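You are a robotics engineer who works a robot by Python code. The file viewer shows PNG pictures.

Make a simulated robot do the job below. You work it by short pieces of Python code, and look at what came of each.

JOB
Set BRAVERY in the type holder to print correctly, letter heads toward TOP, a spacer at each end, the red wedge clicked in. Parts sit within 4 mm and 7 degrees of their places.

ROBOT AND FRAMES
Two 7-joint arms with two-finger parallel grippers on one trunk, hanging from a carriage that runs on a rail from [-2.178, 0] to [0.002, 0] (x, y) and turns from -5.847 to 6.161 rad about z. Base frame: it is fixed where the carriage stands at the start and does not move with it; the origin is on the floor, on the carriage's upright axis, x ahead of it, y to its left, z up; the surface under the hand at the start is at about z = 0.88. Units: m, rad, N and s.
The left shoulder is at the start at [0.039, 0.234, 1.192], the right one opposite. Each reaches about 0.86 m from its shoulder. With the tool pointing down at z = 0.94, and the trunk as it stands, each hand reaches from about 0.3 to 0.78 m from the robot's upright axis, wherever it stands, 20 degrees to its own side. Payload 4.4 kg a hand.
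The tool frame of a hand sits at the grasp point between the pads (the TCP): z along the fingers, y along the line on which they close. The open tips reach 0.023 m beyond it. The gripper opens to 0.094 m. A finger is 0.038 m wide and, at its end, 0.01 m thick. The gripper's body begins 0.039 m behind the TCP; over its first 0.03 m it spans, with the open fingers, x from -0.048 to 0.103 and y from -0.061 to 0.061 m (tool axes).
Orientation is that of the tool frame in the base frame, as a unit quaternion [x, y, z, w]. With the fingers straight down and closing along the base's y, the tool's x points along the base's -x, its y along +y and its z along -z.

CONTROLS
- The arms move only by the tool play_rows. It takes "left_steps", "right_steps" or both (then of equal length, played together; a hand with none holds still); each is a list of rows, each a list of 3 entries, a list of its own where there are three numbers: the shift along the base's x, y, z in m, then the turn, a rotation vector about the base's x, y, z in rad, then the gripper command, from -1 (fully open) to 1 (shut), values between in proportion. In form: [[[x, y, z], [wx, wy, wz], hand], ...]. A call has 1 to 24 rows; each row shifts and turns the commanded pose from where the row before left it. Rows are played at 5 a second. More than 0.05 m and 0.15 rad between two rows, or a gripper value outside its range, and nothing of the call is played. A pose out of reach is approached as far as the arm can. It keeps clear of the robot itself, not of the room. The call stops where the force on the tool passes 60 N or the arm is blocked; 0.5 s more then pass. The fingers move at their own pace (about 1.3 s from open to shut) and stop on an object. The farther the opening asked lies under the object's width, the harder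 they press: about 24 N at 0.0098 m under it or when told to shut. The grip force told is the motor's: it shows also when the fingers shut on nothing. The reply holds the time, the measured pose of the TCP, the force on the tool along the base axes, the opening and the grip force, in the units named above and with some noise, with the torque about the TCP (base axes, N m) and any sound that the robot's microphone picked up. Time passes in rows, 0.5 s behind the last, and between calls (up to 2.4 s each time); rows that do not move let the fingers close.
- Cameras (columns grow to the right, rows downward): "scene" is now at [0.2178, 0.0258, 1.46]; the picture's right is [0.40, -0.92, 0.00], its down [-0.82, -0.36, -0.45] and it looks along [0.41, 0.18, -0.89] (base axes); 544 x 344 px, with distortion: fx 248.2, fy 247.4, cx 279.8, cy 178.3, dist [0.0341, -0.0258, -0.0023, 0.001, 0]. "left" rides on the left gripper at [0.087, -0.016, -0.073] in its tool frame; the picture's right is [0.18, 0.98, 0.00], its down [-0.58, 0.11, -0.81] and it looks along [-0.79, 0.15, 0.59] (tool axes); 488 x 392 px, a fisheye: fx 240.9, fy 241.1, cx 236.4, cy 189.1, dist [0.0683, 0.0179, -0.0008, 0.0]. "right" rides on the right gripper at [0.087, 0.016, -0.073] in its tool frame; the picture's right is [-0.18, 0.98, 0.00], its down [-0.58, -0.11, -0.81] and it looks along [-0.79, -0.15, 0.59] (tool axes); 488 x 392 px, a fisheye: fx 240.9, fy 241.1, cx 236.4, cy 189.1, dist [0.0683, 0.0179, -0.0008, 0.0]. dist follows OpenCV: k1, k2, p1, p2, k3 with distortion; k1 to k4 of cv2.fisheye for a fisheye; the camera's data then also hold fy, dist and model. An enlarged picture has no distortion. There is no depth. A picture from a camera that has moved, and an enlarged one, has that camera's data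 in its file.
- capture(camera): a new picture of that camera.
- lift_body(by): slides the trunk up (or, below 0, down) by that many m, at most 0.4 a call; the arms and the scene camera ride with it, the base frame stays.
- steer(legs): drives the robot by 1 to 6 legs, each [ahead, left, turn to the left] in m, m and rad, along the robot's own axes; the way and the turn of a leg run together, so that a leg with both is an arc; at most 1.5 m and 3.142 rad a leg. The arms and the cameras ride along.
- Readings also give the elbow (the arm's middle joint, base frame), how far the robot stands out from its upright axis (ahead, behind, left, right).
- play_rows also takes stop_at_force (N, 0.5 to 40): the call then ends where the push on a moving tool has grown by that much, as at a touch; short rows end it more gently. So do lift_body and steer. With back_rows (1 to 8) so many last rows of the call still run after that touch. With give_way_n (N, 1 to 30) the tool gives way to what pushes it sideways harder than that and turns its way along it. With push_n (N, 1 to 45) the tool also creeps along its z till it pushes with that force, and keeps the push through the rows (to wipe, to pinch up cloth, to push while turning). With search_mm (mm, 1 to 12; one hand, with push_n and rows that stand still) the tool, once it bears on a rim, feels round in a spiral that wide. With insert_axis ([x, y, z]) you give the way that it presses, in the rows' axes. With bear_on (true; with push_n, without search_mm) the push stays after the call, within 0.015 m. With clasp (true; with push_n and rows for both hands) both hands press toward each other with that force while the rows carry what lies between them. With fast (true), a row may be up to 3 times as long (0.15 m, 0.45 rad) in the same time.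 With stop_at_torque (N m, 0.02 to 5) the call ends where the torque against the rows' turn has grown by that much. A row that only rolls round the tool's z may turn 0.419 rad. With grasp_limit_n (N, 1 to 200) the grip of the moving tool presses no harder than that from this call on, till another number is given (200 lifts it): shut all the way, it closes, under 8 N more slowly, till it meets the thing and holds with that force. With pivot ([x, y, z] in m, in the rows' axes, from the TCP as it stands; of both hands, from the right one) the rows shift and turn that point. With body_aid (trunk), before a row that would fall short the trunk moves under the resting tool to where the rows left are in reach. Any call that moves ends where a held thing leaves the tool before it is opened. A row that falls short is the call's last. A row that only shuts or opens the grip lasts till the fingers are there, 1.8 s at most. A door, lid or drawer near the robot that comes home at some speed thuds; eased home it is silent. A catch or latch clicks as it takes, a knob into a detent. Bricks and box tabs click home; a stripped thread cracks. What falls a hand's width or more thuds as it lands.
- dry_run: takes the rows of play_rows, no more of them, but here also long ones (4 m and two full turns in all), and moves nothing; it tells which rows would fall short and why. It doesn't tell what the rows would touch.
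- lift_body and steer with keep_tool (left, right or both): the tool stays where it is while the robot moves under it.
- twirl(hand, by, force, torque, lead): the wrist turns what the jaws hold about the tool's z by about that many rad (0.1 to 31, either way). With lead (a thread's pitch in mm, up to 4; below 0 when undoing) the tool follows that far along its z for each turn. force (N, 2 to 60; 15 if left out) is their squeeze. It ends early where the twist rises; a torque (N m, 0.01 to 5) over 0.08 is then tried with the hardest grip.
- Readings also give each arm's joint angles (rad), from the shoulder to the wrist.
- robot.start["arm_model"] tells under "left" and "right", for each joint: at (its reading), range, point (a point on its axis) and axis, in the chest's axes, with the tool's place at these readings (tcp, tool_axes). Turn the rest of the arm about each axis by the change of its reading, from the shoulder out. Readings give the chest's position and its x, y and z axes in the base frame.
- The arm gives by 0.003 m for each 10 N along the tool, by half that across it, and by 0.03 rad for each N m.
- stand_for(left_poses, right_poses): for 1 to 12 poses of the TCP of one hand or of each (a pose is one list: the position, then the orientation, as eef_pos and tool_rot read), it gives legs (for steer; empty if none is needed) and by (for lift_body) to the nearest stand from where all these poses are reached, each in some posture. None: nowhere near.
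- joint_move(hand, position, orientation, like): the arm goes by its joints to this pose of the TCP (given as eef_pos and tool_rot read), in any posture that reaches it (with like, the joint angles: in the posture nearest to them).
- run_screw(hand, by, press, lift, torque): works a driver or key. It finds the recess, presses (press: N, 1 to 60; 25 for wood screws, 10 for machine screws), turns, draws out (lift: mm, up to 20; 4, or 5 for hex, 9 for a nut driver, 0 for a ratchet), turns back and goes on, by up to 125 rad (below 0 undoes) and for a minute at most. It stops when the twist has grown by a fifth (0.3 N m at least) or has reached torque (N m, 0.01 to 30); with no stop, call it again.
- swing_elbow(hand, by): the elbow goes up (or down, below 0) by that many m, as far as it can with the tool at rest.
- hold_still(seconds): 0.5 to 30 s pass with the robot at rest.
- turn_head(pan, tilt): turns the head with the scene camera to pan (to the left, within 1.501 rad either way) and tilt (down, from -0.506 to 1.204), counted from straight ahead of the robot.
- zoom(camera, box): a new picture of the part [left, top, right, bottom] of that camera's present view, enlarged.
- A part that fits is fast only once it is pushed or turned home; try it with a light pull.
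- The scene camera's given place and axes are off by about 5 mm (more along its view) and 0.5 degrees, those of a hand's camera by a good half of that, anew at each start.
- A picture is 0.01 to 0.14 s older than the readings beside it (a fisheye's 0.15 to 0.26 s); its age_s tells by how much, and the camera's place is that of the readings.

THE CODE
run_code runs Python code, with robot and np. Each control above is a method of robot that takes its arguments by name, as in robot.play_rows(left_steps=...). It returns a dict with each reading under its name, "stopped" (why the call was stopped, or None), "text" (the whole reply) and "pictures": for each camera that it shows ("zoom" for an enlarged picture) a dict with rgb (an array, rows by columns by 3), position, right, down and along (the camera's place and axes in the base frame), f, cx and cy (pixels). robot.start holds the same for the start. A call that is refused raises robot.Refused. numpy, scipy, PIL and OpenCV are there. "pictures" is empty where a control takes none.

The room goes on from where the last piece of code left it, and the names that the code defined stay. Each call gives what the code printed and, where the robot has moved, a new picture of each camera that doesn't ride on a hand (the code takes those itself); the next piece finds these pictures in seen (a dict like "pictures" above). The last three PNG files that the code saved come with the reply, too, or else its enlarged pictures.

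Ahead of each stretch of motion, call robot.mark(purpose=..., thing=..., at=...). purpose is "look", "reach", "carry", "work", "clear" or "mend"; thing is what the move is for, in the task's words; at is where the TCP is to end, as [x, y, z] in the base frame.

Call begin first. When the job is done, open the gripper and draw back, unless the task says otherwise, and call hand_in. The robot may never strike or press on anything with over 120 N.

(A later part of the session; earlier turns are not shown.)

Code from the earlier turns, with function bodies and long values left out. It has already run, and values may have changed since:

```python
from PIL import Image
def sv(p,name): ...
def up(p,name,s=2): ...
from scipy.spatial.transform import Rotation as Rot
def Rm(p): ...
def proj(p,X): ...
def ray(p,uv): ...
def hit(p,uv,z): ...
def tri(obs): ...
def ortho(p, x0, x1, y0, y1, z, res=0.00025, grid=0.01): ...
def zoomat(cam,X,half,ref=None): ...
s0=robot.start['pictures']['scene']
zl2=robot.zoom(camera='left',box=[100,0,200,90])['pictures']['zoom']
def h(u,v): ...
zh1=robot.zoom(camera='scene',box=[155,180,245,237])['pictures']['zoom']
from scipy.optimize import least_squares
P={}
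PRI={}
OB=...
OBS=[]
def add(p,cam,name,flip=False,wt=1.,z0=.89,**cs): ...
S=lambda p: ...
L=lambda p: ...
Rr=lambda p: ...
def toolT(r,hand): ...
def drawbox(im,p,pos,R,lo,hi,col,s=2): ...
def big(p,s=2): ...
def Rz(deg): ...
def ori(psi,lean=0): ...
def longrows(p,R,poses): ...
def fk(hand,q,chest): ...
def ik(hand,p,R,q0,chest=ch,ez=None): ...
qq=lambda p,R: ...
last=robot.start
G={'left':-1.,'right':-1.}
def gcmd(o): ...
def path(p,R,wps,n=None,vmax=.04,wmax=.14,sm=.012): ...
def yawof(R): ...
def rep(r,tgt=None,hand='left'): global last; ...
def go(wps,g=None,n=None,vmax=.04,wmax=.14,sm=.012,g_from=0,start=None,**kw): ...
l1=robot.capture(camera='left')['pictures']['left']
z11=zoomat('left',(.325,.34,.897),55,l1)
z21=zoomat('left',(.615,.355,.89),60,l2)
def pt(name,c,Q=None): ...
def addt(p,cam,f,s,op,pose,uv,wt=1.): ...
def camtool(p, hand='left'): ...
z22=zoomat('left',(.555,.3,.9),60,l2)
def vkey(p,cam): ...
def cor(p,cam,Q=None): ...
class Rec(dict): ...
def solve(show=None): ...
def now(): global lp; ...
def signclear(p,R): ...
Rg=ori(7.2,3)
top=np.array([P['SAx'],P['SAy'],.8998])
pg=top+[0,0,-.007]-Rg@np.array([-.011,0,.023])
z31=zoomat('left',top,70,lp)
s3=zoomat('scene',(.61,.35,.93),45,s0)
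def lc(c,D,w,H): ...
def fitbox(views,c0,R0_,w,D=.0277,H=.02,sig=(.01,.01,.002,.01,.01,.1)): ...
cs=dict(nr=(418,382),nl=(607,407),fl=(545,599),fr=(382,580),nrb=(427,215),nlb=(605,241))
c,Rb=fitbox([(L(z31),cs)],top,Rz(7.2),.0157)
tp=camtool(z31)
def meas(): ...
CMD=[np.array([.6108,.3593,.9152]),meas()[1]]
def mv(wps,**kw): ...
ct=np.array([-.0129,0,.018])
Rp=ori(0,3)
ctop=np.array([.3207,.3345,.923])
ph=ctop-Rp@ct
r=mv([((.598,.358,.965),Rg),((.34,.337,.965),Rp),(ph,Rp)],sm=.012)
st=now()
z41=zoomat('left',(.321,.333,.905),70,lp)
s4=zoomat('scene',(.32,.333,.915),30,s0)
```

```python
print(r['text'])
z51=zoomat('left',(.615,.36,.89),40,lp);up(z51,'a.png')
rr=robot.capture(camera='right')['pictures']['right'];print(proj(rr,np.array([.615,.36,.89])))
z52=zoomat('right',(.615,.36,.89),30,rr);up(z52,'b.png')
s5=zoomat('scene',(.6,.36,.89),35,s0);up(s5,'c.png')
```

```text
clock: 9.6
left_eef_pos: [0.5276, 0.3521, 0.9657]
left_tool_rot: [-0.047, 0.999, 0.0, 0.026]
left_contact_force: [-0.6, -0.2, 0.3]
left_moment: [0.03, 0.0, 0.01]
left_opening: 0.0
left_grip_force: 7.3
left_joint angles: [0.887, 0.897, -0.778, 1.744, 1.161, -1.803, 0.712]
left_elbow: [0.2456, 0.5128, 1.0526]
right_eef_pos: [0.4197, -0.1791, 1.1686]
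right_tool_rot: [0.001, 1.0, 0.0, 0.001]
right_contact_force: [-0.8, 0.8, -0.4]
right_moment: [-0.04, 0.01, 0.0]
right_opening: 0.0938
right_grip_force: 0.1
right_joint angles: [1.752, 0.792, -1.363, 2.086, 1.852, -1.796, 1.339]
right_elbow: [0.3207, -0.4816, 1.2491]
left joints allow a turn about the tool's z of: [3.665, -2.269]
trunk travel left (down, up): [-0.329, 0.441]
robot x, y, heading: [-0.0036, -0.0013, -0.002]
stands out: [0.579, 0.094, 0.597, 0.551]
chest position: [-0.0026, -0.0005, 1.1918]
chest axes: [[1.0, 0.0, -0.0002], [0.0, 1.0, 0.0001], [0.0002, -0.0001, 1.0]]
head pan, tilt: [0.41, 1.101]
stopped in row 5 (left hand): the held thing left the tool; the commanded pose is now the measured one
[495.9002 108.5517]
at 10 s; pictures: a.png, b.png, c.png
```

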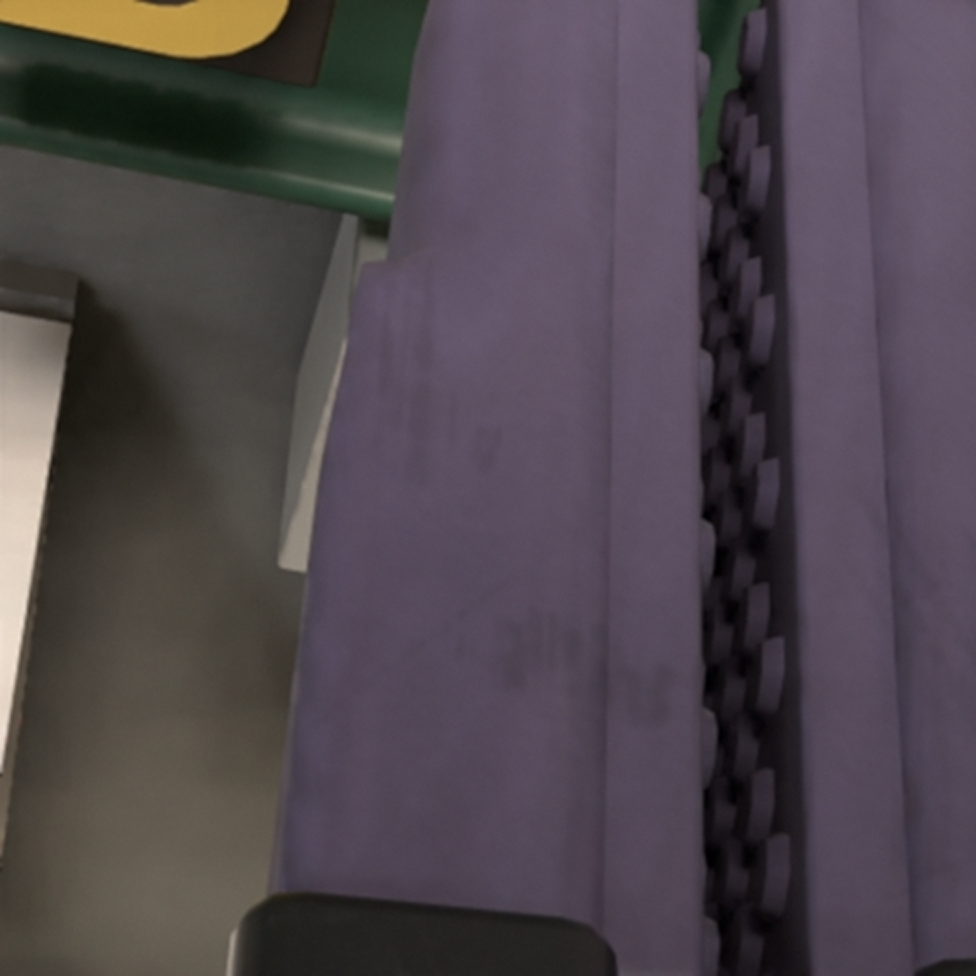

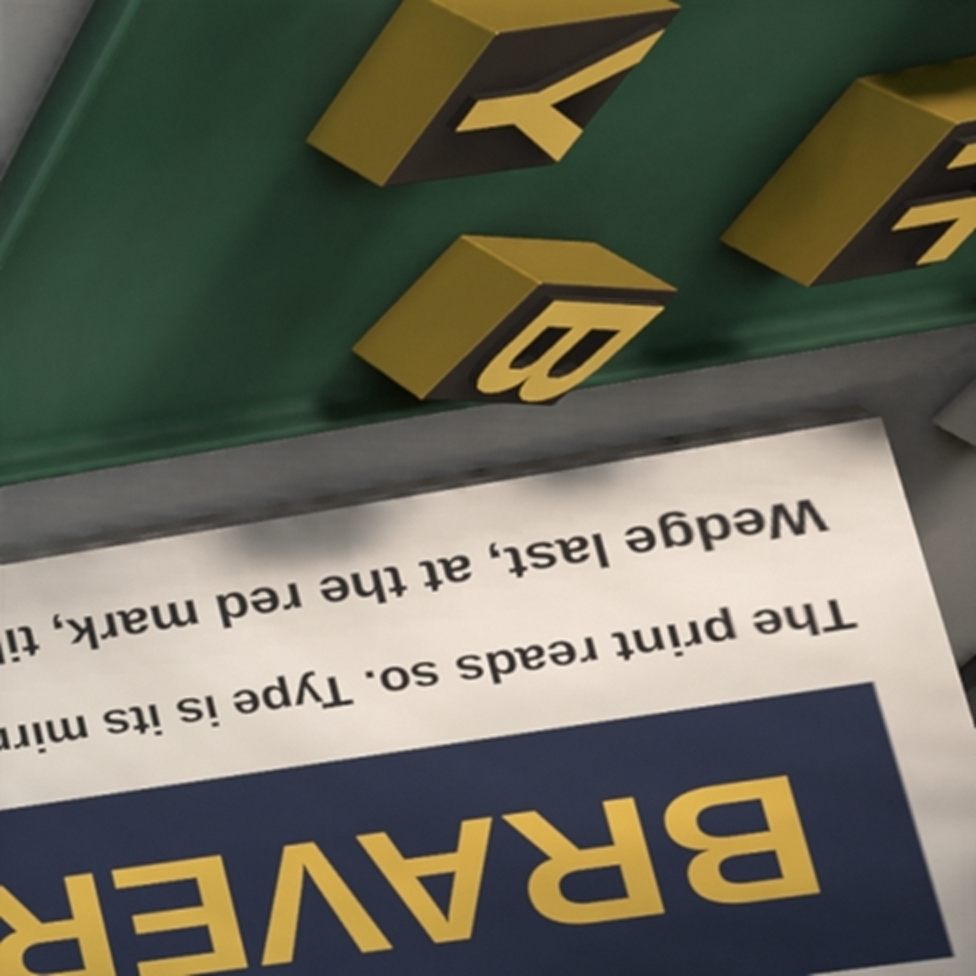

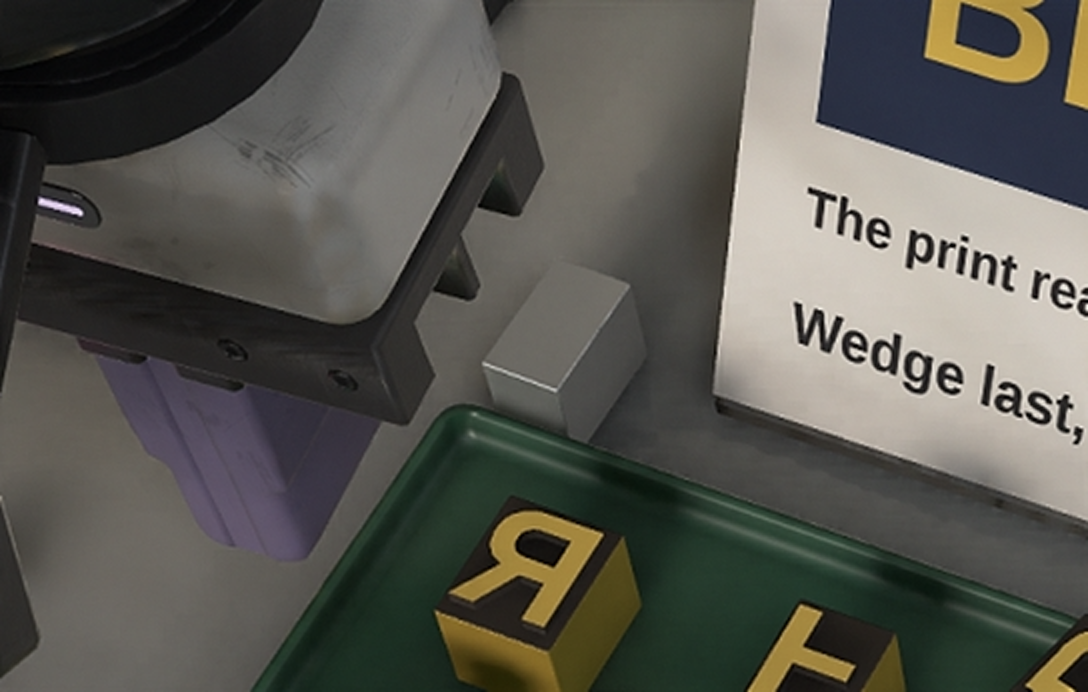

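```python
tp=camtool(z51)
addt(s5,'scene','s1',-1,0,tp,(343,379),.4);addt(s5,'scene','s2',-1,0,tp,(232,350),.4)
add(z51,'left','R1',wt=.4,fl=(318,86));add(z51,'left','pt',wt=.4,sgbl=(72,322));add(s5,'scene','pt',wt=.5,sgbl=(715,396))
add(s5,'scene','R1',wt=.6,nl=(435,610),nr=(548,652),fr=(622,536),fl=(511,496))
add(s4,'scene','C',wt=.4,nl=(413,463),fl=(536,281),flb=(560,304));add(s4,'scene','top',wt=.5,Lnl=(902,412),Lfl=(971,303))
solve('left0 left1 left2 left3 left4 left5 zt zy H HS D wS hH hF Cx Cy Ca Cb SAx SAy tipx tipz'.split())
c,Rb=fitbox([(S(s5),dict(nl=(482,365),nr=(556,390),fr=(630,283),fl=(559,259),frb=(648,355))),(L(z51),dict(fr=(277,567)))],np.array([.603,.355,.8995]),Rz(0),.0157,sig=(.01,.01,.003,.1,.1,.2))
A=[];b=[]
for q,uv in ((L(z31),(450,47)),(L(z21),(450,270)),(L(z51),(200,185)),(S(s5),(700,480)),(L(z22),(600,838))):
    d=ray(q,h(*uv))[0];n=np.array([d[2],-d[0]]);n/=-np.linalg.norm(n);A.append(n);b.append(n@q['position'][[0,2]]-.002);print(hit(q,h(*uv),.888))
print('rim centre',np.linalg.lstsq(np.array(A),np.array(b),rcond=None)[0])
```

```text
rms 0.8609118671603457 [('left', 'SA', 'nl', array([-4. , -1.4])), ('left', 'SA', 'nrb', array([ 1. , -4.1])), ('scene', 'B', 'fr', array([-1.6,  2.7])), ('scene', 'tool', ('s1', -1, 0), array([-0.7,  3.5]))]
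left0 1.2(0.2); left1 -0.8(0.5); left2 -5.6(0.5); left3 -0.8(0.9); left4 -3.0(0.9); left5 1.2(0.9); zt 879.7(0.6); zy 884.1(0.6); H 20.1(0.1); HS 19.4(0.1); D 27.6(0.0); wS 15.7(0.1); hH 18.1(0.3); hF 8.9(0.7); Cx 320.6(0.4); Cy 239.2(0.2); Ca 27.9(0.2); Cb 211.7(0.3); SAx 623.6(0.5); SAy 360.3(0.2); tipx 19.0(0.5); tipz 22.9(0.4)
box [0.6026 0.3514 0.9002] rpy [-0.31 -0.13 -0.93] rms 0.77
[[0.5878 0.3469 0.888 ]]
[[0.5877 0.3443 0.888 ]]
[[0.5888 0.3323 0.888 ]]
[[0.5892 0.3164 0.888 ]]
[[0.5892 0.3    0.888 ]]
rim centre [0.5869 0.8869]
at 10 s; pictures: none, as the robot has not moved
```

```python
Rg=ori(-1);pg=np.array([.604,.3514,.913]);print(signclear(pg,Rg))
robot.mark(purpose='mend',thing='spacer',at=pg.tolist())
r=mv([((.595,.3514,.955),Rg),(pg+[0,0,.016],Rg)],g=gcmd(.034),vmax=.025,sm=.008)
st=now();print(st[0])
z61=zoomat('left',c,70,lp);im=big(z61)
drawbox(im,L(z61),c,Rb,(-.0138,-.0079,-.02),(.0138,.0079,0),(0,255,0));Image.fromarray(im).save('a.png')
if abs(st[0][1]-pg[1])<.003 and last['left_opening']>.03:
    r=mv([(pg,Rg)],n=4,stop_at_force=4)
    st=now();print(st[0]);z62=zoomat('left',c,70,lp);up(z62,'b.png')
    s6=zoomat('scene',(.6,.35,.915),35,s0);up(s6,'c.png')
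```

```text
[0.0128 0.0054 0.1135 0.107 ]
t 11.2 stop None p [0.6051 0.3497 0.9302] yaw -1.26 z [ 0.  0. -1.] F [-0.4, -1.3, 1.8] M [-0.08, 0.0, -0.03] open 0.0344 gf 0.7
   err mm [ 1.1 -1.7  1.2] mrad [ 0.   0.  -4.5] q [0.998, 0.712, -0.862, 1.349, 1.082, -1.752, 0.414] el [0.2992, 0.4628, 1.0476] ch [-0.0023, -0.0006, 1.1919]
    {"left joints allow a turn about the tool's z of": [3.491, -2.793]}
[0.6059 0.3489 0.9292]
t 12.1 stop stopped in row 2 (left hand): the force on the tool changed by as much as was asked; the commanded pose now lies on the row's line, as far along as the tool got p [0.6054 0.35   0.9301] yaw -1.26 z [ 0.002 -0.    -1.   ] F [-0.2, 0.0, 2.4] M [-0.05, -0.02, -0.04] open 0.034 gf 0.2
   err mm [ 1.4 -1.4 17.1] mrad [-0.  -2.  -4.5] q [0.997, 0.712, -0.86, 1.349, 1.082, -1.751, 0.414] el [0.2992, 0.4628, 1.0476] ch [-0.0023, -0.0005, 1.1918]
    {"left joints allow a turn about the tool's z of": [3.491, -2.793], 'stopped in row 2 (left hand)': "the force on the tool changed by as much as was asked; the commanded pose now lies on the row's line, as far along as the tool got"}
[0.6061 0.3492 0.929 ]
at 12 s; pictures: scene, a.png, b.png, c.png
```

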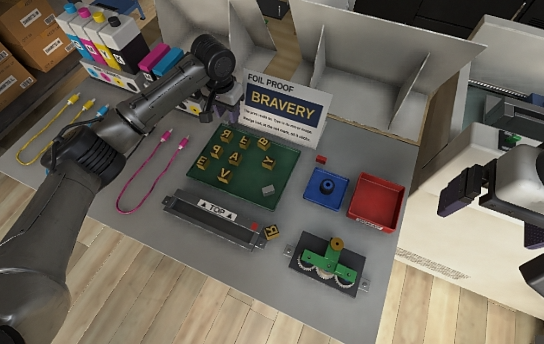

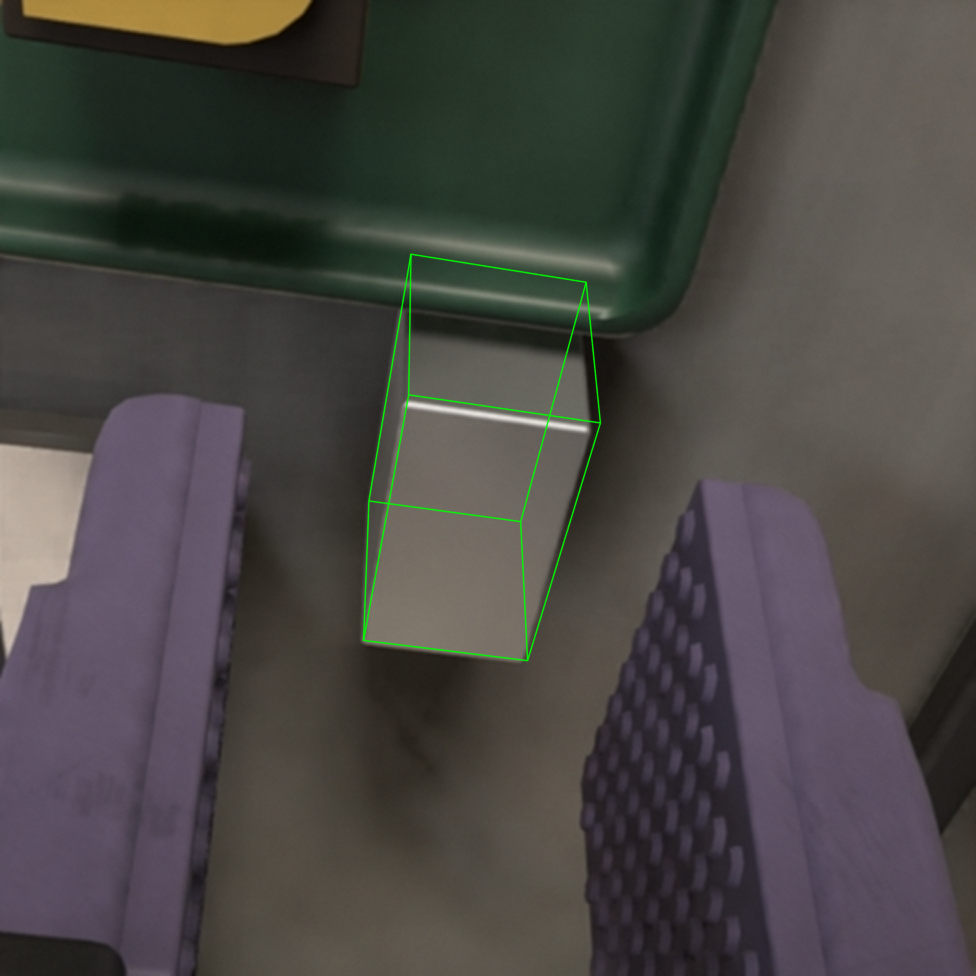

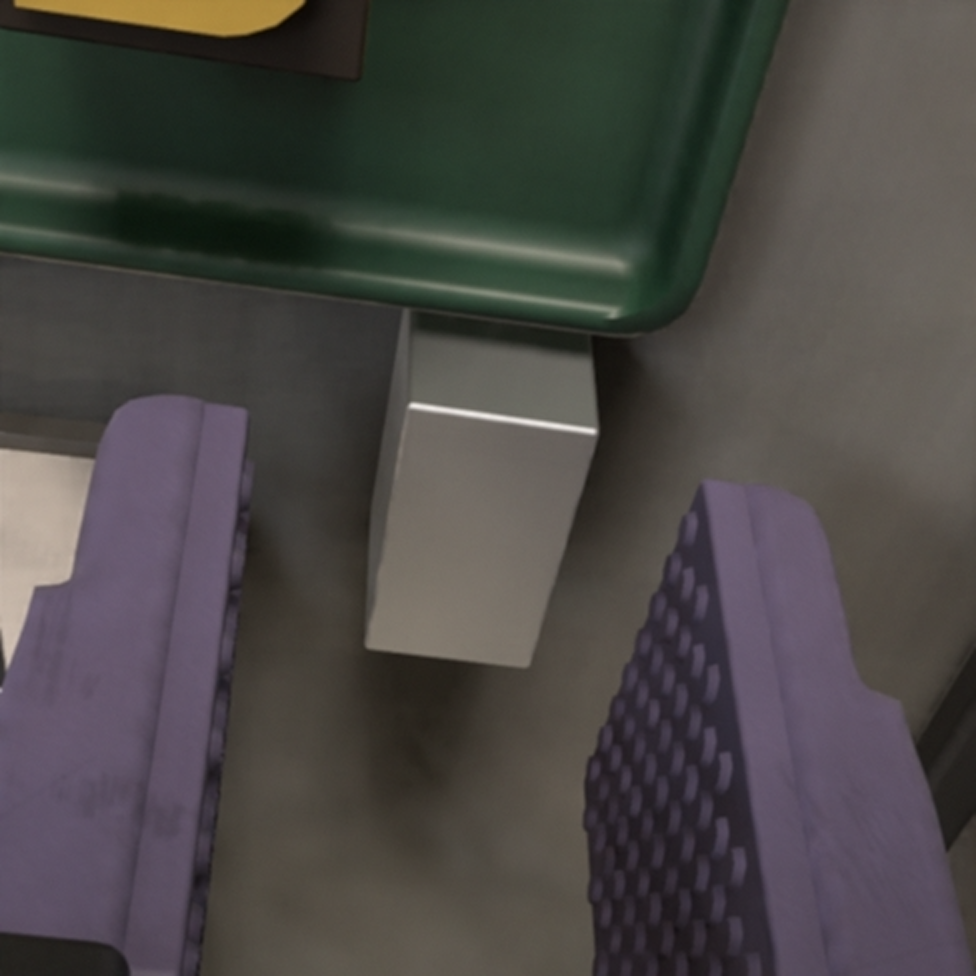

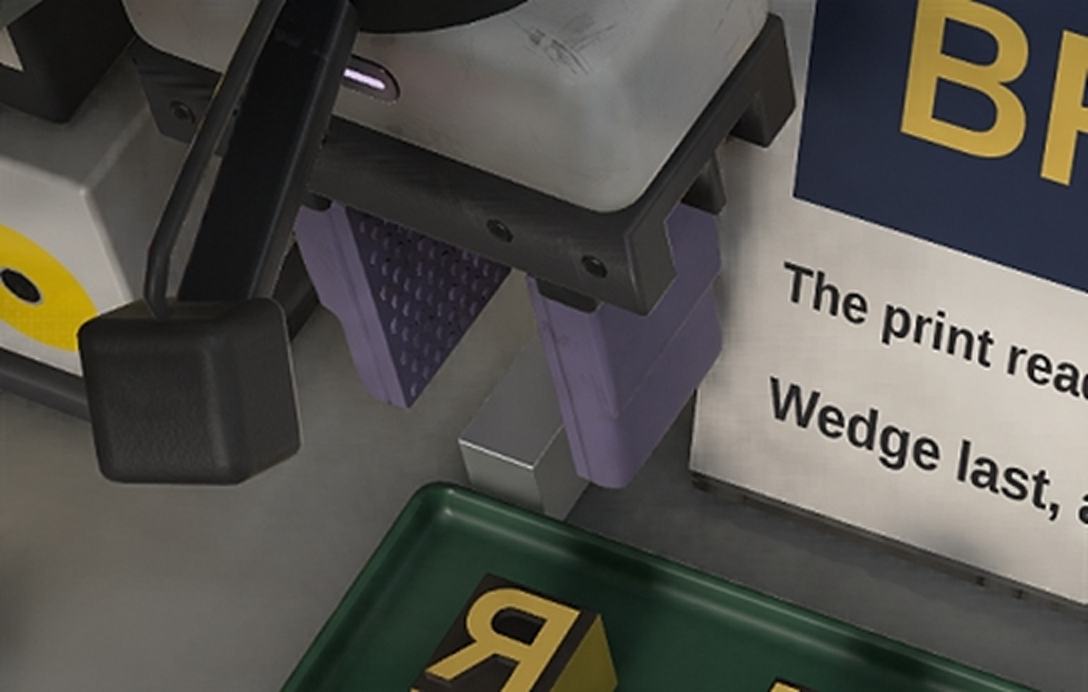

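```python
print('sign corner px',(proj(S(s6),pt('pt','sgbl'))+.5)*2-.5,'seen (691,471)')
pg=np.array([.603,.3525,.9135])
r=mv([((.6025,.353,.930),Rg)],n=2,g=gcmd(.025))
r=mv([(pg,Rg)],n=4,stop_at_force=4)
st=now();print(st[0]);z62=zoomat('left',c,70,lp);up(z62,'b.png')
s6=zoomat('scene',(.6,.35,.915),35,s0);up(s6,'c.png')
```

```text
sign corner px [692.3485 472.3561] seen (691,471)
t 13.0 stop None p [0.603  0.3539 0.9289] yaw -0.92 z [ 0.  0. -1.] F [-0.7, 0.7, -0.2] M [0.03, 0.03, -0.01] open 0.0249 gf 0.0
   err mm [ 0.5  0.9 -1.1] mrad [0.  0.  1.5] q [0.991, 0.724, -0.857, 1.358, 1.084, -1.751, 0.417] el [0.298, 0.4613, 1.0466] ch [-0.0024, -0.0005, 1.1918]
    {"left joints allow a turn about the tool's z of": [3.491, -2.793]}
t 14.7 stop stopped in row 4 (left hand): the force on the tool changed by as much as was asked; the commanded pose now lies on the row's line, as far along as the tool got p [0.6036 0.3538 0.913 ] yaw -1.03 z [ 0.  0. -1.] F [-0.5, 0.3, -0.3] M [0.0, 0.0, 0.0] open 0.0249 gf 0.1
   err mm [ 0.6  1.3 -0.5] mrad [ 0.   0.  -0.5] q [0.972, 0.716, -0.862, 1.342, 1.072, -1.724, 0.41] el [0.2959, 0.4596, 1.0394] ch [-0.0024, -0.0006, 1.1918]
    {"left joints allow a turn about the tool's z of": [3.491, -2.793], 'stopped in row 4 (left hand)': "the force on the tool changed by as much as was asked; the commanded pose now lies on the row's line, as far along as the tool got"}
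[0.6028 0.3523 0.9144]
at 15 s; pictures: scene, b.png, c.png
```

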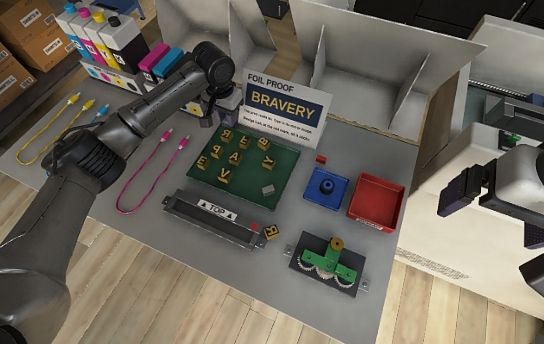

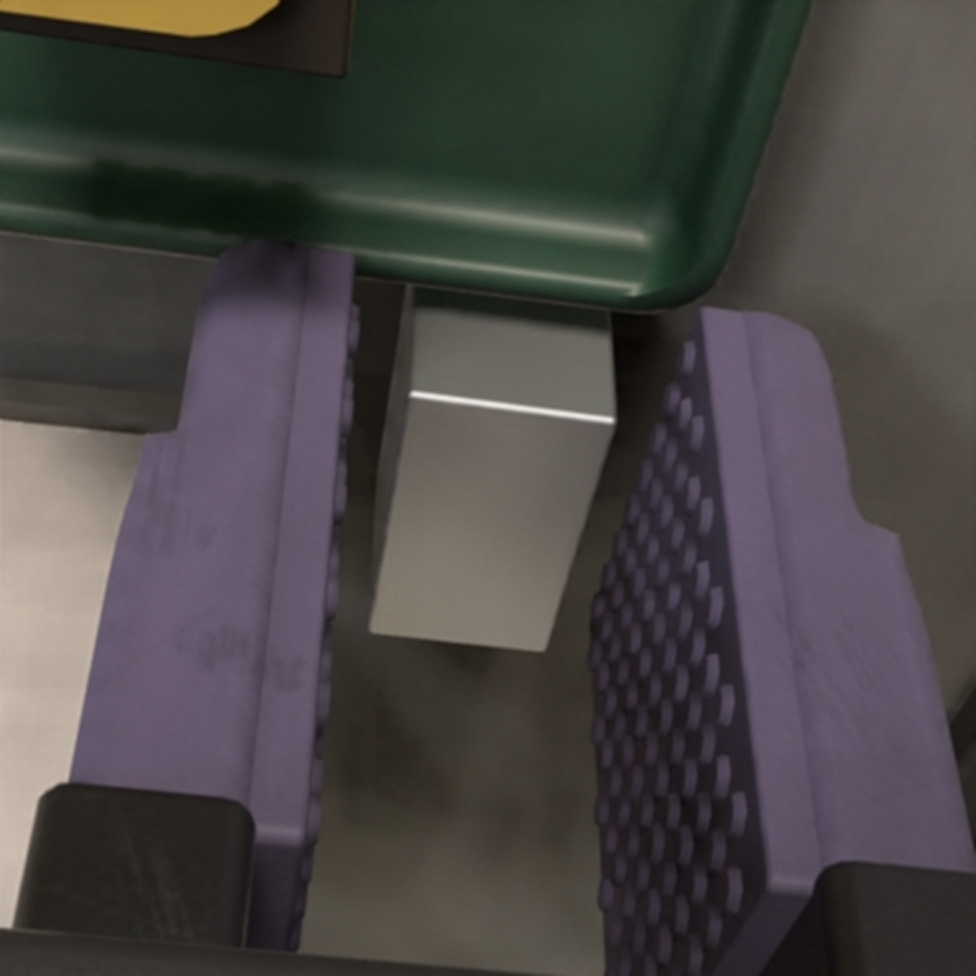

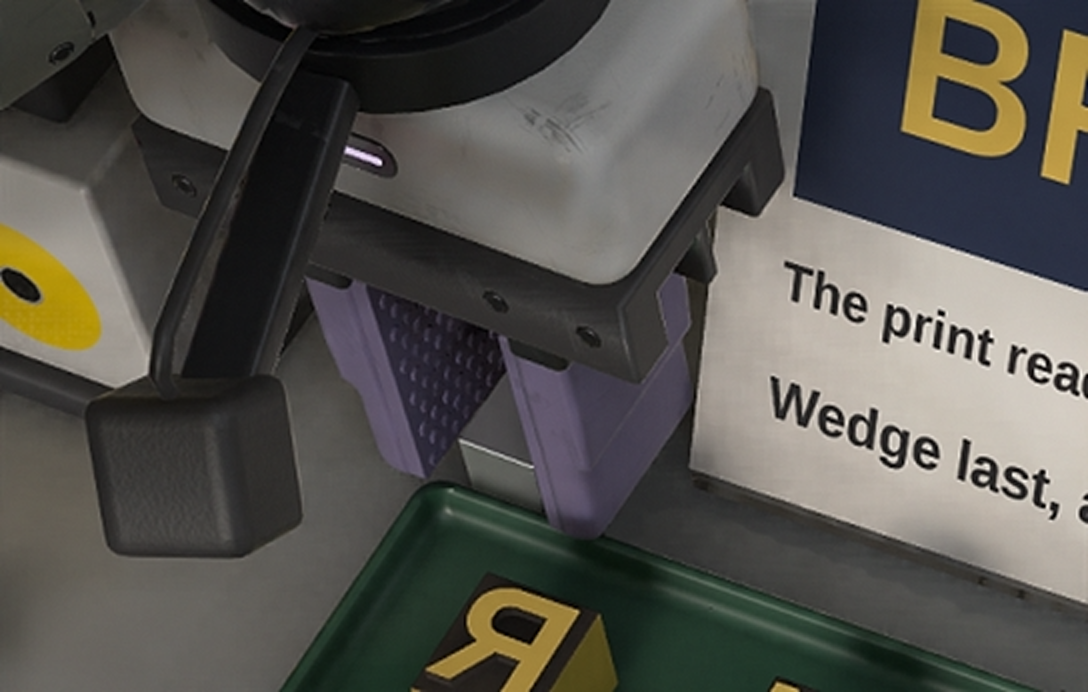

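```python
cs=dict(nr=(410,392),nl=(616,420),fl=(546,651),fr=(369,632))
c2,Rb2=fitbox([(L(z62),cs)],c,Rz(-1),.0157,sig=(.01,.01,.003,.002,.002,.1));print('in tool',(c2-st[0])@st[1])
for nm,tp in (('cam',st),('read',meas())):
    print(nm,[((proj(S(s6),pt('tool',(f,s,.0249,*tp)))+.5)*2-.5-uv).round(1) for f,s,uv in (('s1',-1,(589,337)),('s2',-1,(496,301)),('s1',1,(183,185)),('tip',1,(425,476)))])
for nm,tp in (('cam',camtool(z51)),('read',(np.array([0.5276, 0.3521, 0.9657]),camtool(z51)[1]))):
    print(nm,[((proj(S(s5),pt('tool',(f,s,0,*tp)))+.5)*2-.5-uv).round(1) for f,s,uv in (('s1',-1,(343,379)),('s2',-1,(232,350)))])
for nm,tp in (('cam',camtool(z31)),('read',(np.array([0.6106,0.3586,0.9158]),camtool(z31)[1]))):
    print(nm,[((proj(S(s3),pt('tool',(f,s,0,*tp)))+.5)*2-.5-uv).round(1) for f,s,uv in (('s1',-1,(583,372)),('s2',-1,(505,353)))])
print('fk',fk('left',last['left_joint angles'],np.array(last['chest position']))[0])
G['left']=1.
r=robot.play_rows(left_steps=[[[0,-.001,.0003],[0,0,0],1]]+[[[0,0,0],[0,0,0],1]]*4,grasp_limit_n=200);rep(r)
st=now();z63=zoomat('left',c,70,lp);up(z63,'a.png');print(st[0])
```

```text
box [0.6026 0.3517 0.9013] rpy [-0.   -0.02 -0.41] rms 0.41
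in tool [ 0.0002 -0.0006  0.0131]
cam [array([ 1.5, -1.5]), array([ 0.8, -0.5]), array([-0.7, -1.8]), array([0.3, 1.6])]
read [array([-1.1, -2.1]), array([-1.7, -1.2]), array([-2.5, -3. ]), array([-3.5,  0.8])]
cam [array([-2. , 10.4]), array([-1.8,  8.8])]
read [array([-8.9,  6.6]), array([-8.9,  5. ])]
cam [array([-3.1, -0.3]), array([-2.7,  0. ])]
read [array([ 2.3, -0.8]), array([ 2.6, -0.4])]
fk [0.6018 0.3526 0.9139]
t 15.7 stop None p [0.6042 0.3521 0.9135] yaw -1.03 z [ 0.  0. -1.] F [-0.4, -0.4, -0.1] M [-0.01, 0.02, 0.02] open 0.0149 gf 23.7
    {'left_mean force': [0.21, 0.19, 0.2], 'right_mean force': [-0.24, 0.26, -0.02], "left joints allow a turn about the tool's z of": [3.491, -2.793]}
[0.6028 0.3526 0.9141]
at 16 s; pictures: scene, a.png
```

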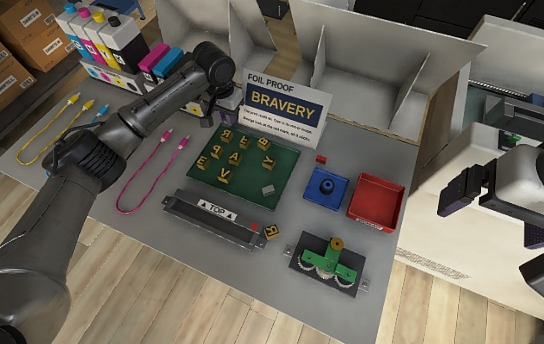

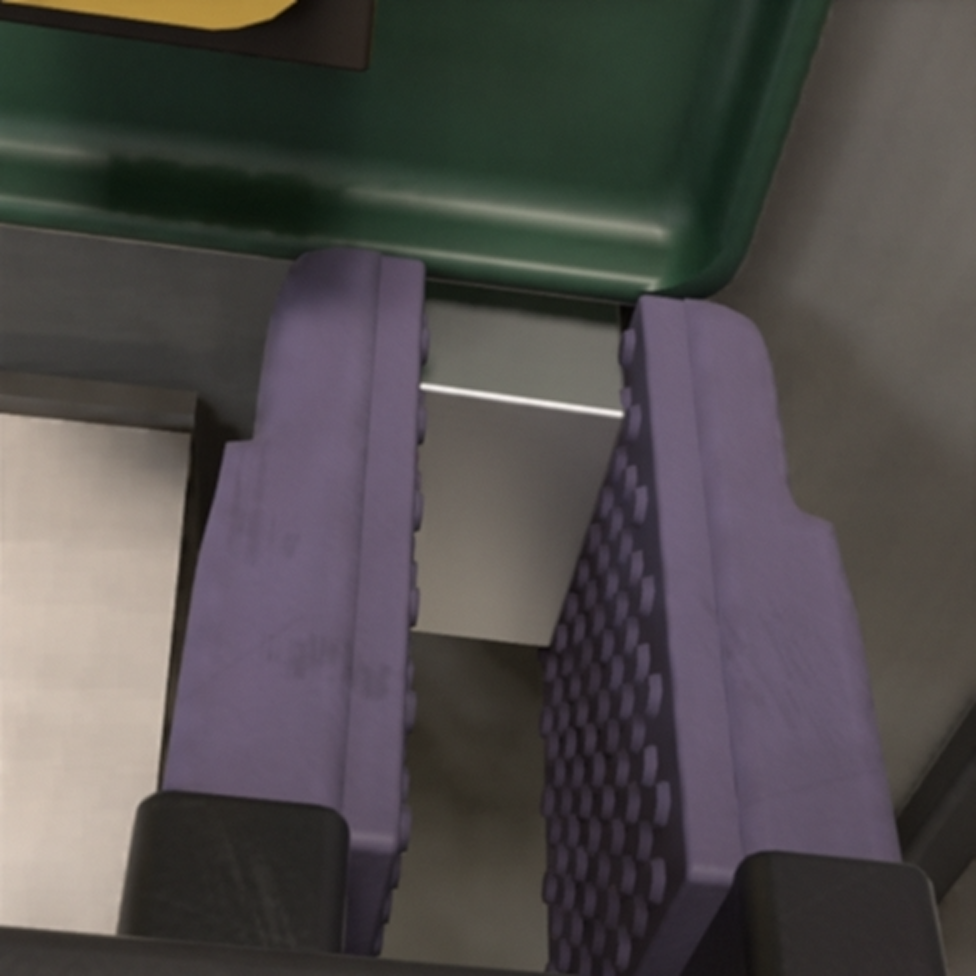

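```python
CMD[:]=[np.array([.603,.3515,.9139]),Rg]
ct=np.array([0.0003,0,.0135])
Rp=ori(0);ctop=np.array([.3206,.3345,.9235]);ph=ctop-Rp@ct;print(ph)
robot.mark(purpose='carry',thing='spacer',at=[float(ph[0]),.337,.923])
r=mv([((.601,.3515,.958),Rg),((.335,.336,.958),Rp),(ph,Rp)],sm=.012,vmax=.03)
st=now();print(st[0])
z41=zoomat('left',(.321,.328,.905),85,lp);up(z41,'a.png')
s4=zoomat('scene',(.32,.333,.915),30,s0);up(s4,'b.png')
```

```text
[0.3209 0.3345 0.937 ]
t 18.8 stop None p [0.3209 0.3369 0.9375] yaw -0.11 z [-0.002  0.002 -1.   ] F [-0.5, 0.4, -0.8] M [0.01, -0.01, 0.03] open 0.0149 gf 23.8
   err mm [0.  2.4 0.5] mrad [ 2.  2. -2.] q [0.565, 1.325, -0.801, 2.403, 1.269, -1.58, 0.99] el [0.118, 0.5942, 1.1053] ch [-0.0023, -0.0006, 1.1917]
    {"left joints allow a turn about the tool's z of": [4.014, -2.094]}
[0.3211 0.336  0.9376]
at 19 s; pictures: scene, a.png, b.png
```

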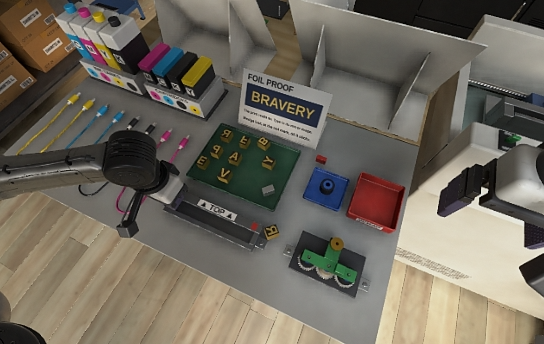

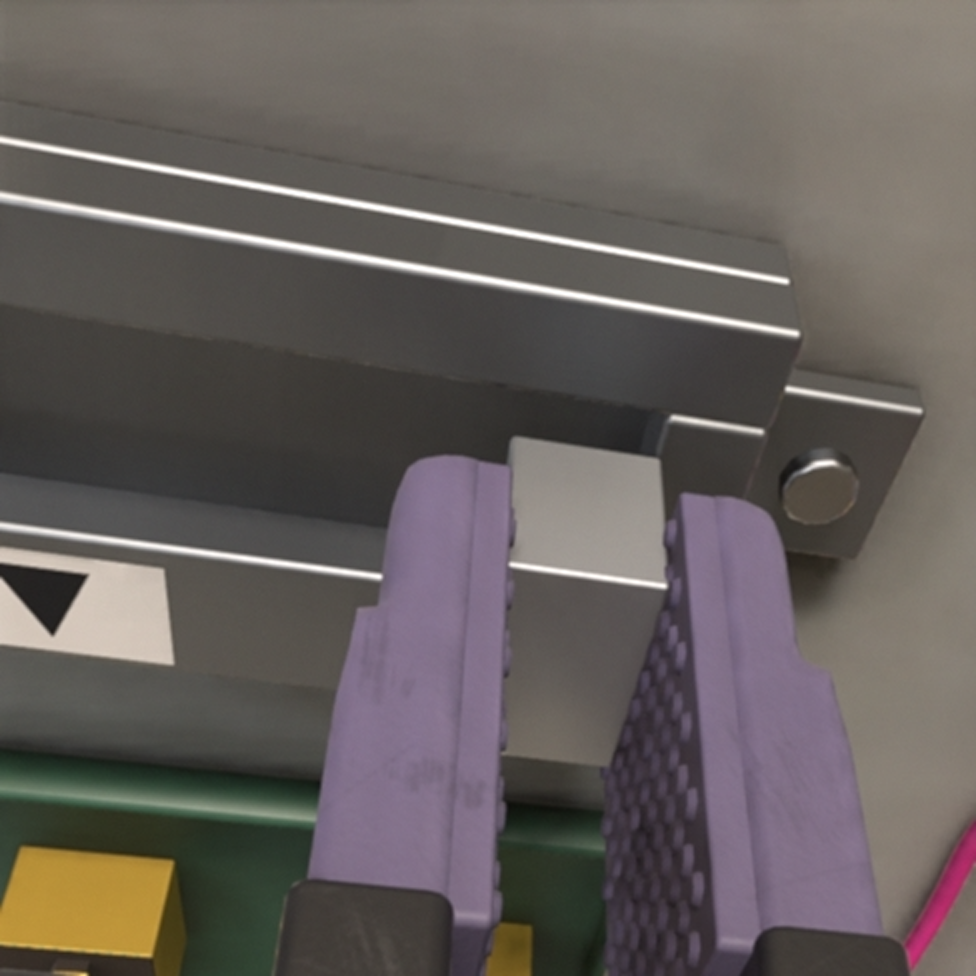

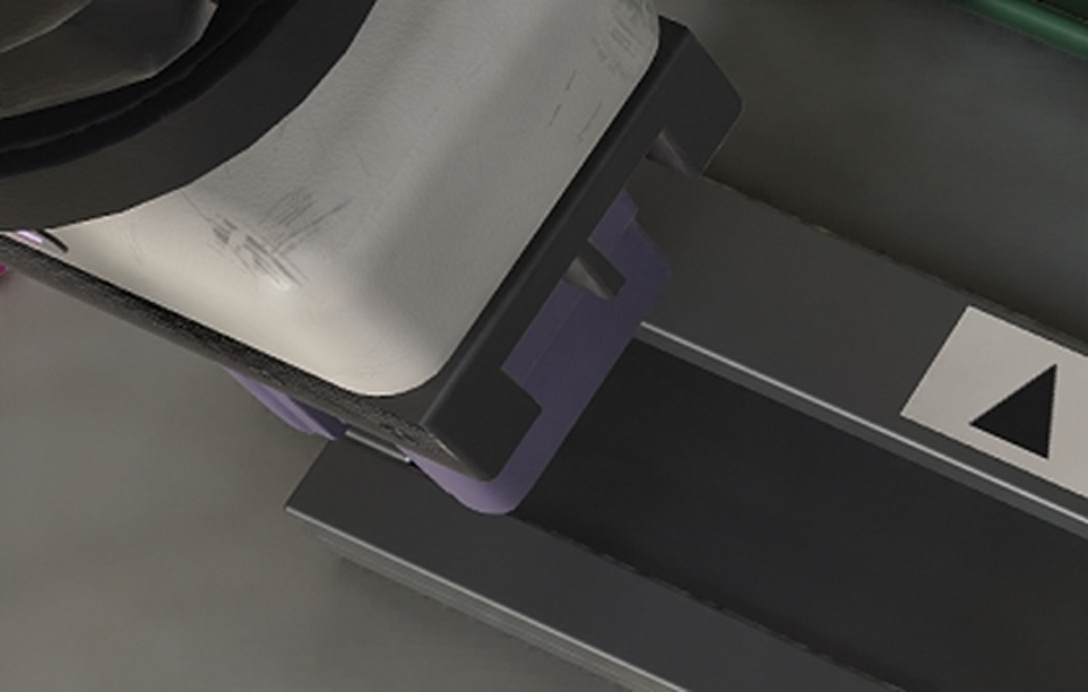

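```python
def setnoise():
    for o in OBS:
        if o[1]!='scene':
            k=vkey(o[0],o[1])
            for j in range(6):
                P.setdefault(f'#{k}{j}',0.);PRI[f'#{k}{j}']=(0,.0007 if j<3 else .0012)
add(z41,'left','top',wt=.7,Lnl=(164,568),Lfl=(175,665))
add(z41,'left','C',wt=.3,nl=(669,413))
add(z41,'left','E',wt=.7,nrb=(21,846),nlb=(176,860),nl=(153,956))
add(z41,'left','pt',wt=.5,bolt=(818,492));add(z11,'left','pt',wt=.5,bolt=(863,572));add(zh1,'scene','pt',bolt=(141,246));add(zl2,'left','pt',wt=.7,bolt=(786,160))
setnoise();solve('left0 left1 left2 left3 left4 left5 zt zy H HS D wS hH hF Cx Cy Ct Ca Cb tipx tipz bolt_x bolt_y bolt_z'.split())
def vcor(p): return np.array([P['#'+vkey(p,'left')+str(j)] for j in range(3)])@Rm(p)
print('view corr',vcor(z41))
q=L(z41);zw=P['zt']+P['hH']
print('near inner',hit(q,[h(0,300),h(660,411)],zw),'far inner top',hit(q,[h(0,525),h(381,577)],zw),'far bottom',hit(q,[h(0,473),h(386,526)],zw-.008),'outer near',hit(q,[h(0,199),h(797,333)],zw),hit(q,[h(0,139),h(787,281)],zw-.008),hit(q,[h(0,101),h(775,241)],zw-.018))
print('scene near inner',hit(S(s4),[h(560,540),h(880,685)],zw),'far',hit(S(s4),[h(700,350),h(1050,510)],zw),'far bot',hit(S(s4),[h(700,368),h(1050,526)],zw-.008))
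c3,Rb3=fitbox([(q,dict(nr=(510,563),nl=(668,585),nrb=(512,436),nlb=(660,458),fl=(610,768)))],ctop,Rz(0),.0157,H=.0195,sig=(.01,.01,.003,.02,.05,.1));print('in tool',(c3-st[0]-vcor(z41))@st[1])
```

```text
rms 14.771767892033917 [('left', 'SA', 'nl', array([-4. , -1.3])), ('left', 'SA', 'nrb', array([ 1.1, -4.1])), ('scene', 'B', 'fr', array([-1.6,  2.6])), ('scene', 'tool', ('s1', -1, 0), array([-0.6,  3.7])), ('scene', 'tool', ('s2', -1, 0), array([-0.5,  3.2])), ('left', 'top', 'Lfl', array([-0.9, -3.4])), ('left', 'E', 'nrb', array([237.5,  36.7])), ('left', 'E', 'nlb', array([204.7,  34.1])), ('left', 'E', 'nl', array([216.8,  30.6]))]
left0 1.0(0.3); left1 -0.7(0.6); left2 -6.2(0.6); left3 -1.7(1.0); left4 -1.5(1.0); left5 0.9(1.0); zt 880.0(0.7); zy 884.3(0.6); H 20.1(0.1); HS 19.4(0.1); D 27.6(0.0); wS 15.7(0.1); hH 18.3(0.3); hF 8.9(0.7); Cx 320.5(0.4); Cy 239.2(0.2); Ct 0.1(0.1); Ca 28.0(0.2); Cb 211.5(0.3); tipx 19.2(0.5); tipz 22.9(0.4); bolt_x 320.3(0.4); bolt_y 368.7(0.2); bolt_z 888.2(0.7)
view corr [-0.0012  0.0004  0.0016]
near inner [[0.3054 0.2757 0.8983]
 [0.3056 0.3445 0.8983]] far inner top [[0.3356 0.2705 0.8983]
 [0.3354 0.3159 0.8983]] far bottom [[0.3345 0.2686 0.8903]
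 [0.334  0.3157 0.8903]] outer near [[0.2947 0.2776 0.8983]
 [0.2939 0.3562 0.8983]] [[0.2932 0.2758 0.8903]
 [0.2929 0.3557 0.8903]] [[0.2946 0.2729 0.8803]
 [0.2939 0.3557 0.8803]]
scene near inner [[0.3052 0.3204 0.8983]
 [0.3053 0.2716 0.8983]] far [[0.3351 0.3186 0.8983]
 [0.3346 0.2641 0.8983]] far bot [[0.3345 0.3214 0.8903]
 [0.3343 0.2664 0.8903]]
box [0.3192 0.3364 0.9266] rpy [-0.34 -0.48  0.07] rms 0.64
in tool [ 0.0008 -0.0001  0.0126]
at 19 s; pictures: none, as the robot has not moved
```

```python
OBS[:]=[(o[0],o[1],'V')+o[3:] if (o[0] is z41 and o[2]=='E') else o for o in OBS]
solve('left0 left1 left2 left3 left4 left5 zt zy H HS D wS hH hF Cx Cy Ct Ca Cb tipx tipz bolt_x bolt_y bolt_z'.split())
print('view corr',vcor(z41))
q=L(z41);zw=P['zt']+P['hH']
print('near inner',hit(q,[h(0,300),h(660,411)],zw),'far inner top',hit(q,[h(0,525),h(381,577)],zw),'far bottom',hit(q,[h(0,473),h(386,526)],zw-.008),'end',hit(q,[h(668,420),h(657,456)],zw))
c3,Rb3=fitbox([(q,dict(nr=(510,563),nl=(668,585),nrb=(512,436),nlb=(660,458),fl=(610,768)))],ctop,Rz(0),.0157,H=.0195,sig=(.01,.01,.003,.02,.05,.1));print('in tool',(c3-st[0]-vcor(z41))@st[1])
c3,Rb3=fitbox([(q,dict(nr=(510,563),nl=(668,585),nrb=(512,436),nlb=(660,458),fl=(610,768)))],ctop,Rz(0),.016,D=.028,H=.02,sig=(.01,.01,.003,.02,.05,.1));print('in tool',(c3-st[0]-vcor(z41))@st[1])
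```

```text
rms 0.8446135320555284 [('left', 'SA', 'nl', array([-4. , -1.3])), ('left', 'SA', 'nrb', array([ 1., -4.])), ('scene', 'B', 'fr', array([-1.6,  2.7])), ('scene', 'tool', ('s1', -1, 0), array([-0.7,  3.6])), ('scene', 'tool', ('s2', -1, 0), array([-0.6,  3. ]))]
left0 1.0(0.3); left1 -0.6(0.6); left2 -5.6(0.6); left3 -0.4(1.0); left4 -2.5(1.0); left5 1.0(1.0); zt 880.0(0.7); zy 884.3(0.6); H 20.1(0.1); HS 19.4(0.1); D 27.6(0.0); wS 15.7(0.1); hH 18.1(0.3); hF 8.8(0.7); Cx 320.7(0.4); Cy 239.1(0.2); Ct 0.1(0.1); Ca 28.0(0.2); Cb 211.5(0.3); tipx 19.0(0.5); tipz 22.9(0.4); bolt_x 320.6(0.4); bolt_y 368.4(0.2); bolt_z 887.8(0.7)
view corr [-0.0001  0.0002  0.0003]
near inner [[0.3054 0.2758 0.8981]
 [0.3058 0.3436 0.8981]] far inner top [[0.3351 0.2705 0.8981]
 [0.335  0.3153 0.8981]] far bottom [[0.3341 0.2686 0.8901]
 [0.3337 0.3151 0.8901]] end [[0.3067 0.3447 0.8981]
 [0.3115 0.3447 0.8981]]
box [0.3205 0.3358 0.9247] rpy [-0.43 -0.29 -0.12] rms 0.63
in tool [ 0.0005 -0.0004  0.0132]
box [0.3221 0.3361 0.9232] rpy [-0.39 -0.58 -0.21] rms 0.66
in tool [-0.001  -0.0002  0.0147]
at 19 s; pictures: none, as the robot has not moved
```

```python
p0=CMD[0].copy()
r=mv([(p0+[-.0006,-.0002,-.004],Rp),(p0+[-.0006,-.0002,-.017],Rp)],n=6,sm=.001,stop_at_force=4)
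st=now();print(st[0])
z42=zoomat('left',(.321,.328,.90),75,lp);up(z42,'a.png')
```

```text
t 20.8 stop stopped in row 6 (left hand): the force on the tool changed by as much as was asked; the commanded pose now lies on the row's line, as far along as the tool got p [0.3213 0.3357 0.9224] yaw -0.11 z [-0.002  0.    -1.   ] F [0.1, -0.7, 0.2] M [0.0, -0.02, -0.02] open 0.0149 gf 24.1
   err mm [1.  1.4 2.4] mrad [ 0.  2. -2.] q [0.534, 1.312, -0.824, 2.389, 1.222, -1.552, 0.988] el [0.1156, 0.5932, 1.1016] ch [-0.0023, -0.0006, 1.1916]
    {"left joints allow a turn about the tool's z of": [4.014, -2.094], 'stopped in row 6 (left hand)': "the force on the tool changed by as much as was asked; the commanded pose now lies on the row's line, as far along as the tool got"}
[0.3203 0.335  0.9225]
at 21 s; pictures: scene, a.png
```

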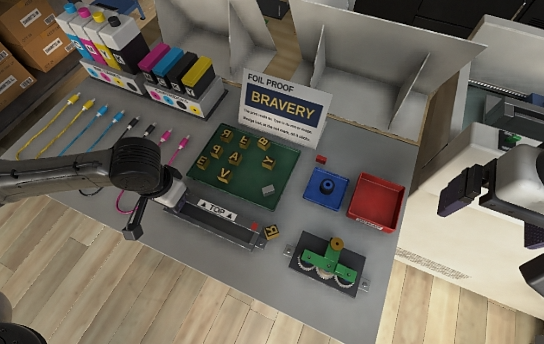

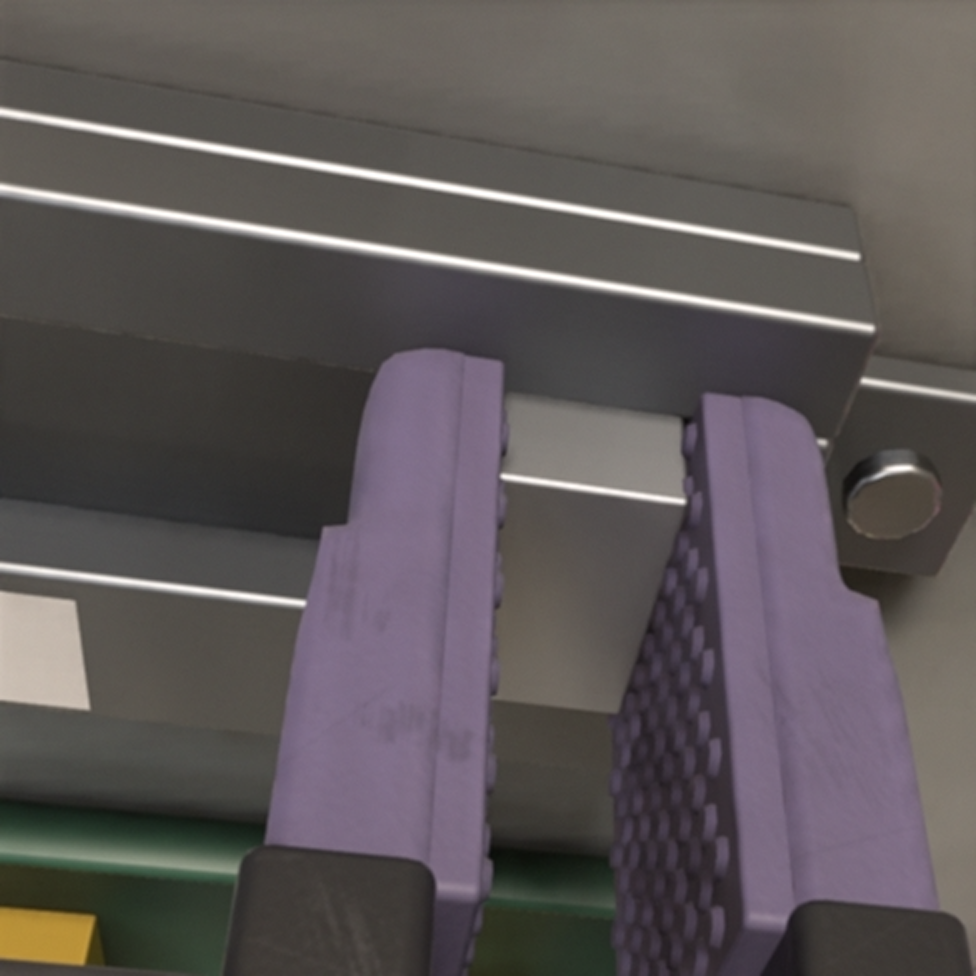

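```python
def release(o,thing):
    robot.mark(purpose='clear',thing=thing,at=(CMD[0]+[0,0,.03]).tolist())
    G['left']=gcmd(o);r=robot.play_rows(left_steps=[[[0,0,0],[0,0,0],G['left']]]);rep(r)
def gpose(name,psi,off,lean=0,depth=.0103,ztop=None):
    R=ori(psi,lean);o=OB[name]
    top=np.array([P[name+'x'],P[name+'y'],ztop or P[o[4]]+P[o[5]]])
    return top-R@np.array([off,0,.023-depth]),R,top
CMD[0]=np.array([.3203,.3350,.9224]);CMD[1]=Rp
release(.026,'spacer')
pg,Rg,top=gpose('Y',np.degrees(P['Yt'])-90,.0073);print(pg)
robot.mark(purpose='reach',thing='letter Y',at=pg.tolist())
r=mv([(CMD[0]+[0,0,.032],Rp),(pg+[0,0,.036],Rg),(pg,Rg)],g=gcmd(.042),g_from=2,vmax=.03,sm=.009)
st=now();print(st[0])
z71=zoomat('left',top,75,lp);im=big(z71);drawbox(im,L(z71),top,Rz(np.degrees(P['Yt'])),(-.0138,-.0119,-.02),(.0138,.0119,0),(0,255,0));Image.fromarray(im).save('a.png')
s7=zoomat('scene',(.32,.333,.90),30,s0);up(s7,'b.png')
```

```text
t 21.6 stop None p [0.3213 0.3357 0.9223] yaw -0.11 z [-0.002  0.    -1.   ] F [0.6, 0.0, 0.5] M [0.01, 0.02, -0.02] open 0.026 gf 0.1
    {'left_mean force': [0.16, 0.0, 0.15], 'right_mean force': [-0.11, 0.52, 0.21], "left joints allow a turn about the tool's z of": [4.014, -2.094]}
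[0.5242 0.1821 0.9172]
t 24.6 stop None p [0.5258 0.1813 0.9163] yaw -2.64 z [ 0.002 -0.    -1.   ] F [-0.6, -0.2, 0.4] M [-0.01, -0.01, 0.0] open 0.0419 gf 0.1
   err mm [ 1.61 -0.83 -0.86] mrad [-0.  -2.   3.1] q [1.049, 0.641, -1.152, 1.737, 1.176, -1.716, 0.934] el [0.3193, 0.4347, 1.0461] ch [-0.0011, 0.0005, 1.1911]
    {"left joints allow a turn about the tool's z of": [4.014, -2.269]}
[0.526  0.1813 0.9176]
at 25 s; pictures: scene, a.png, b.png
```

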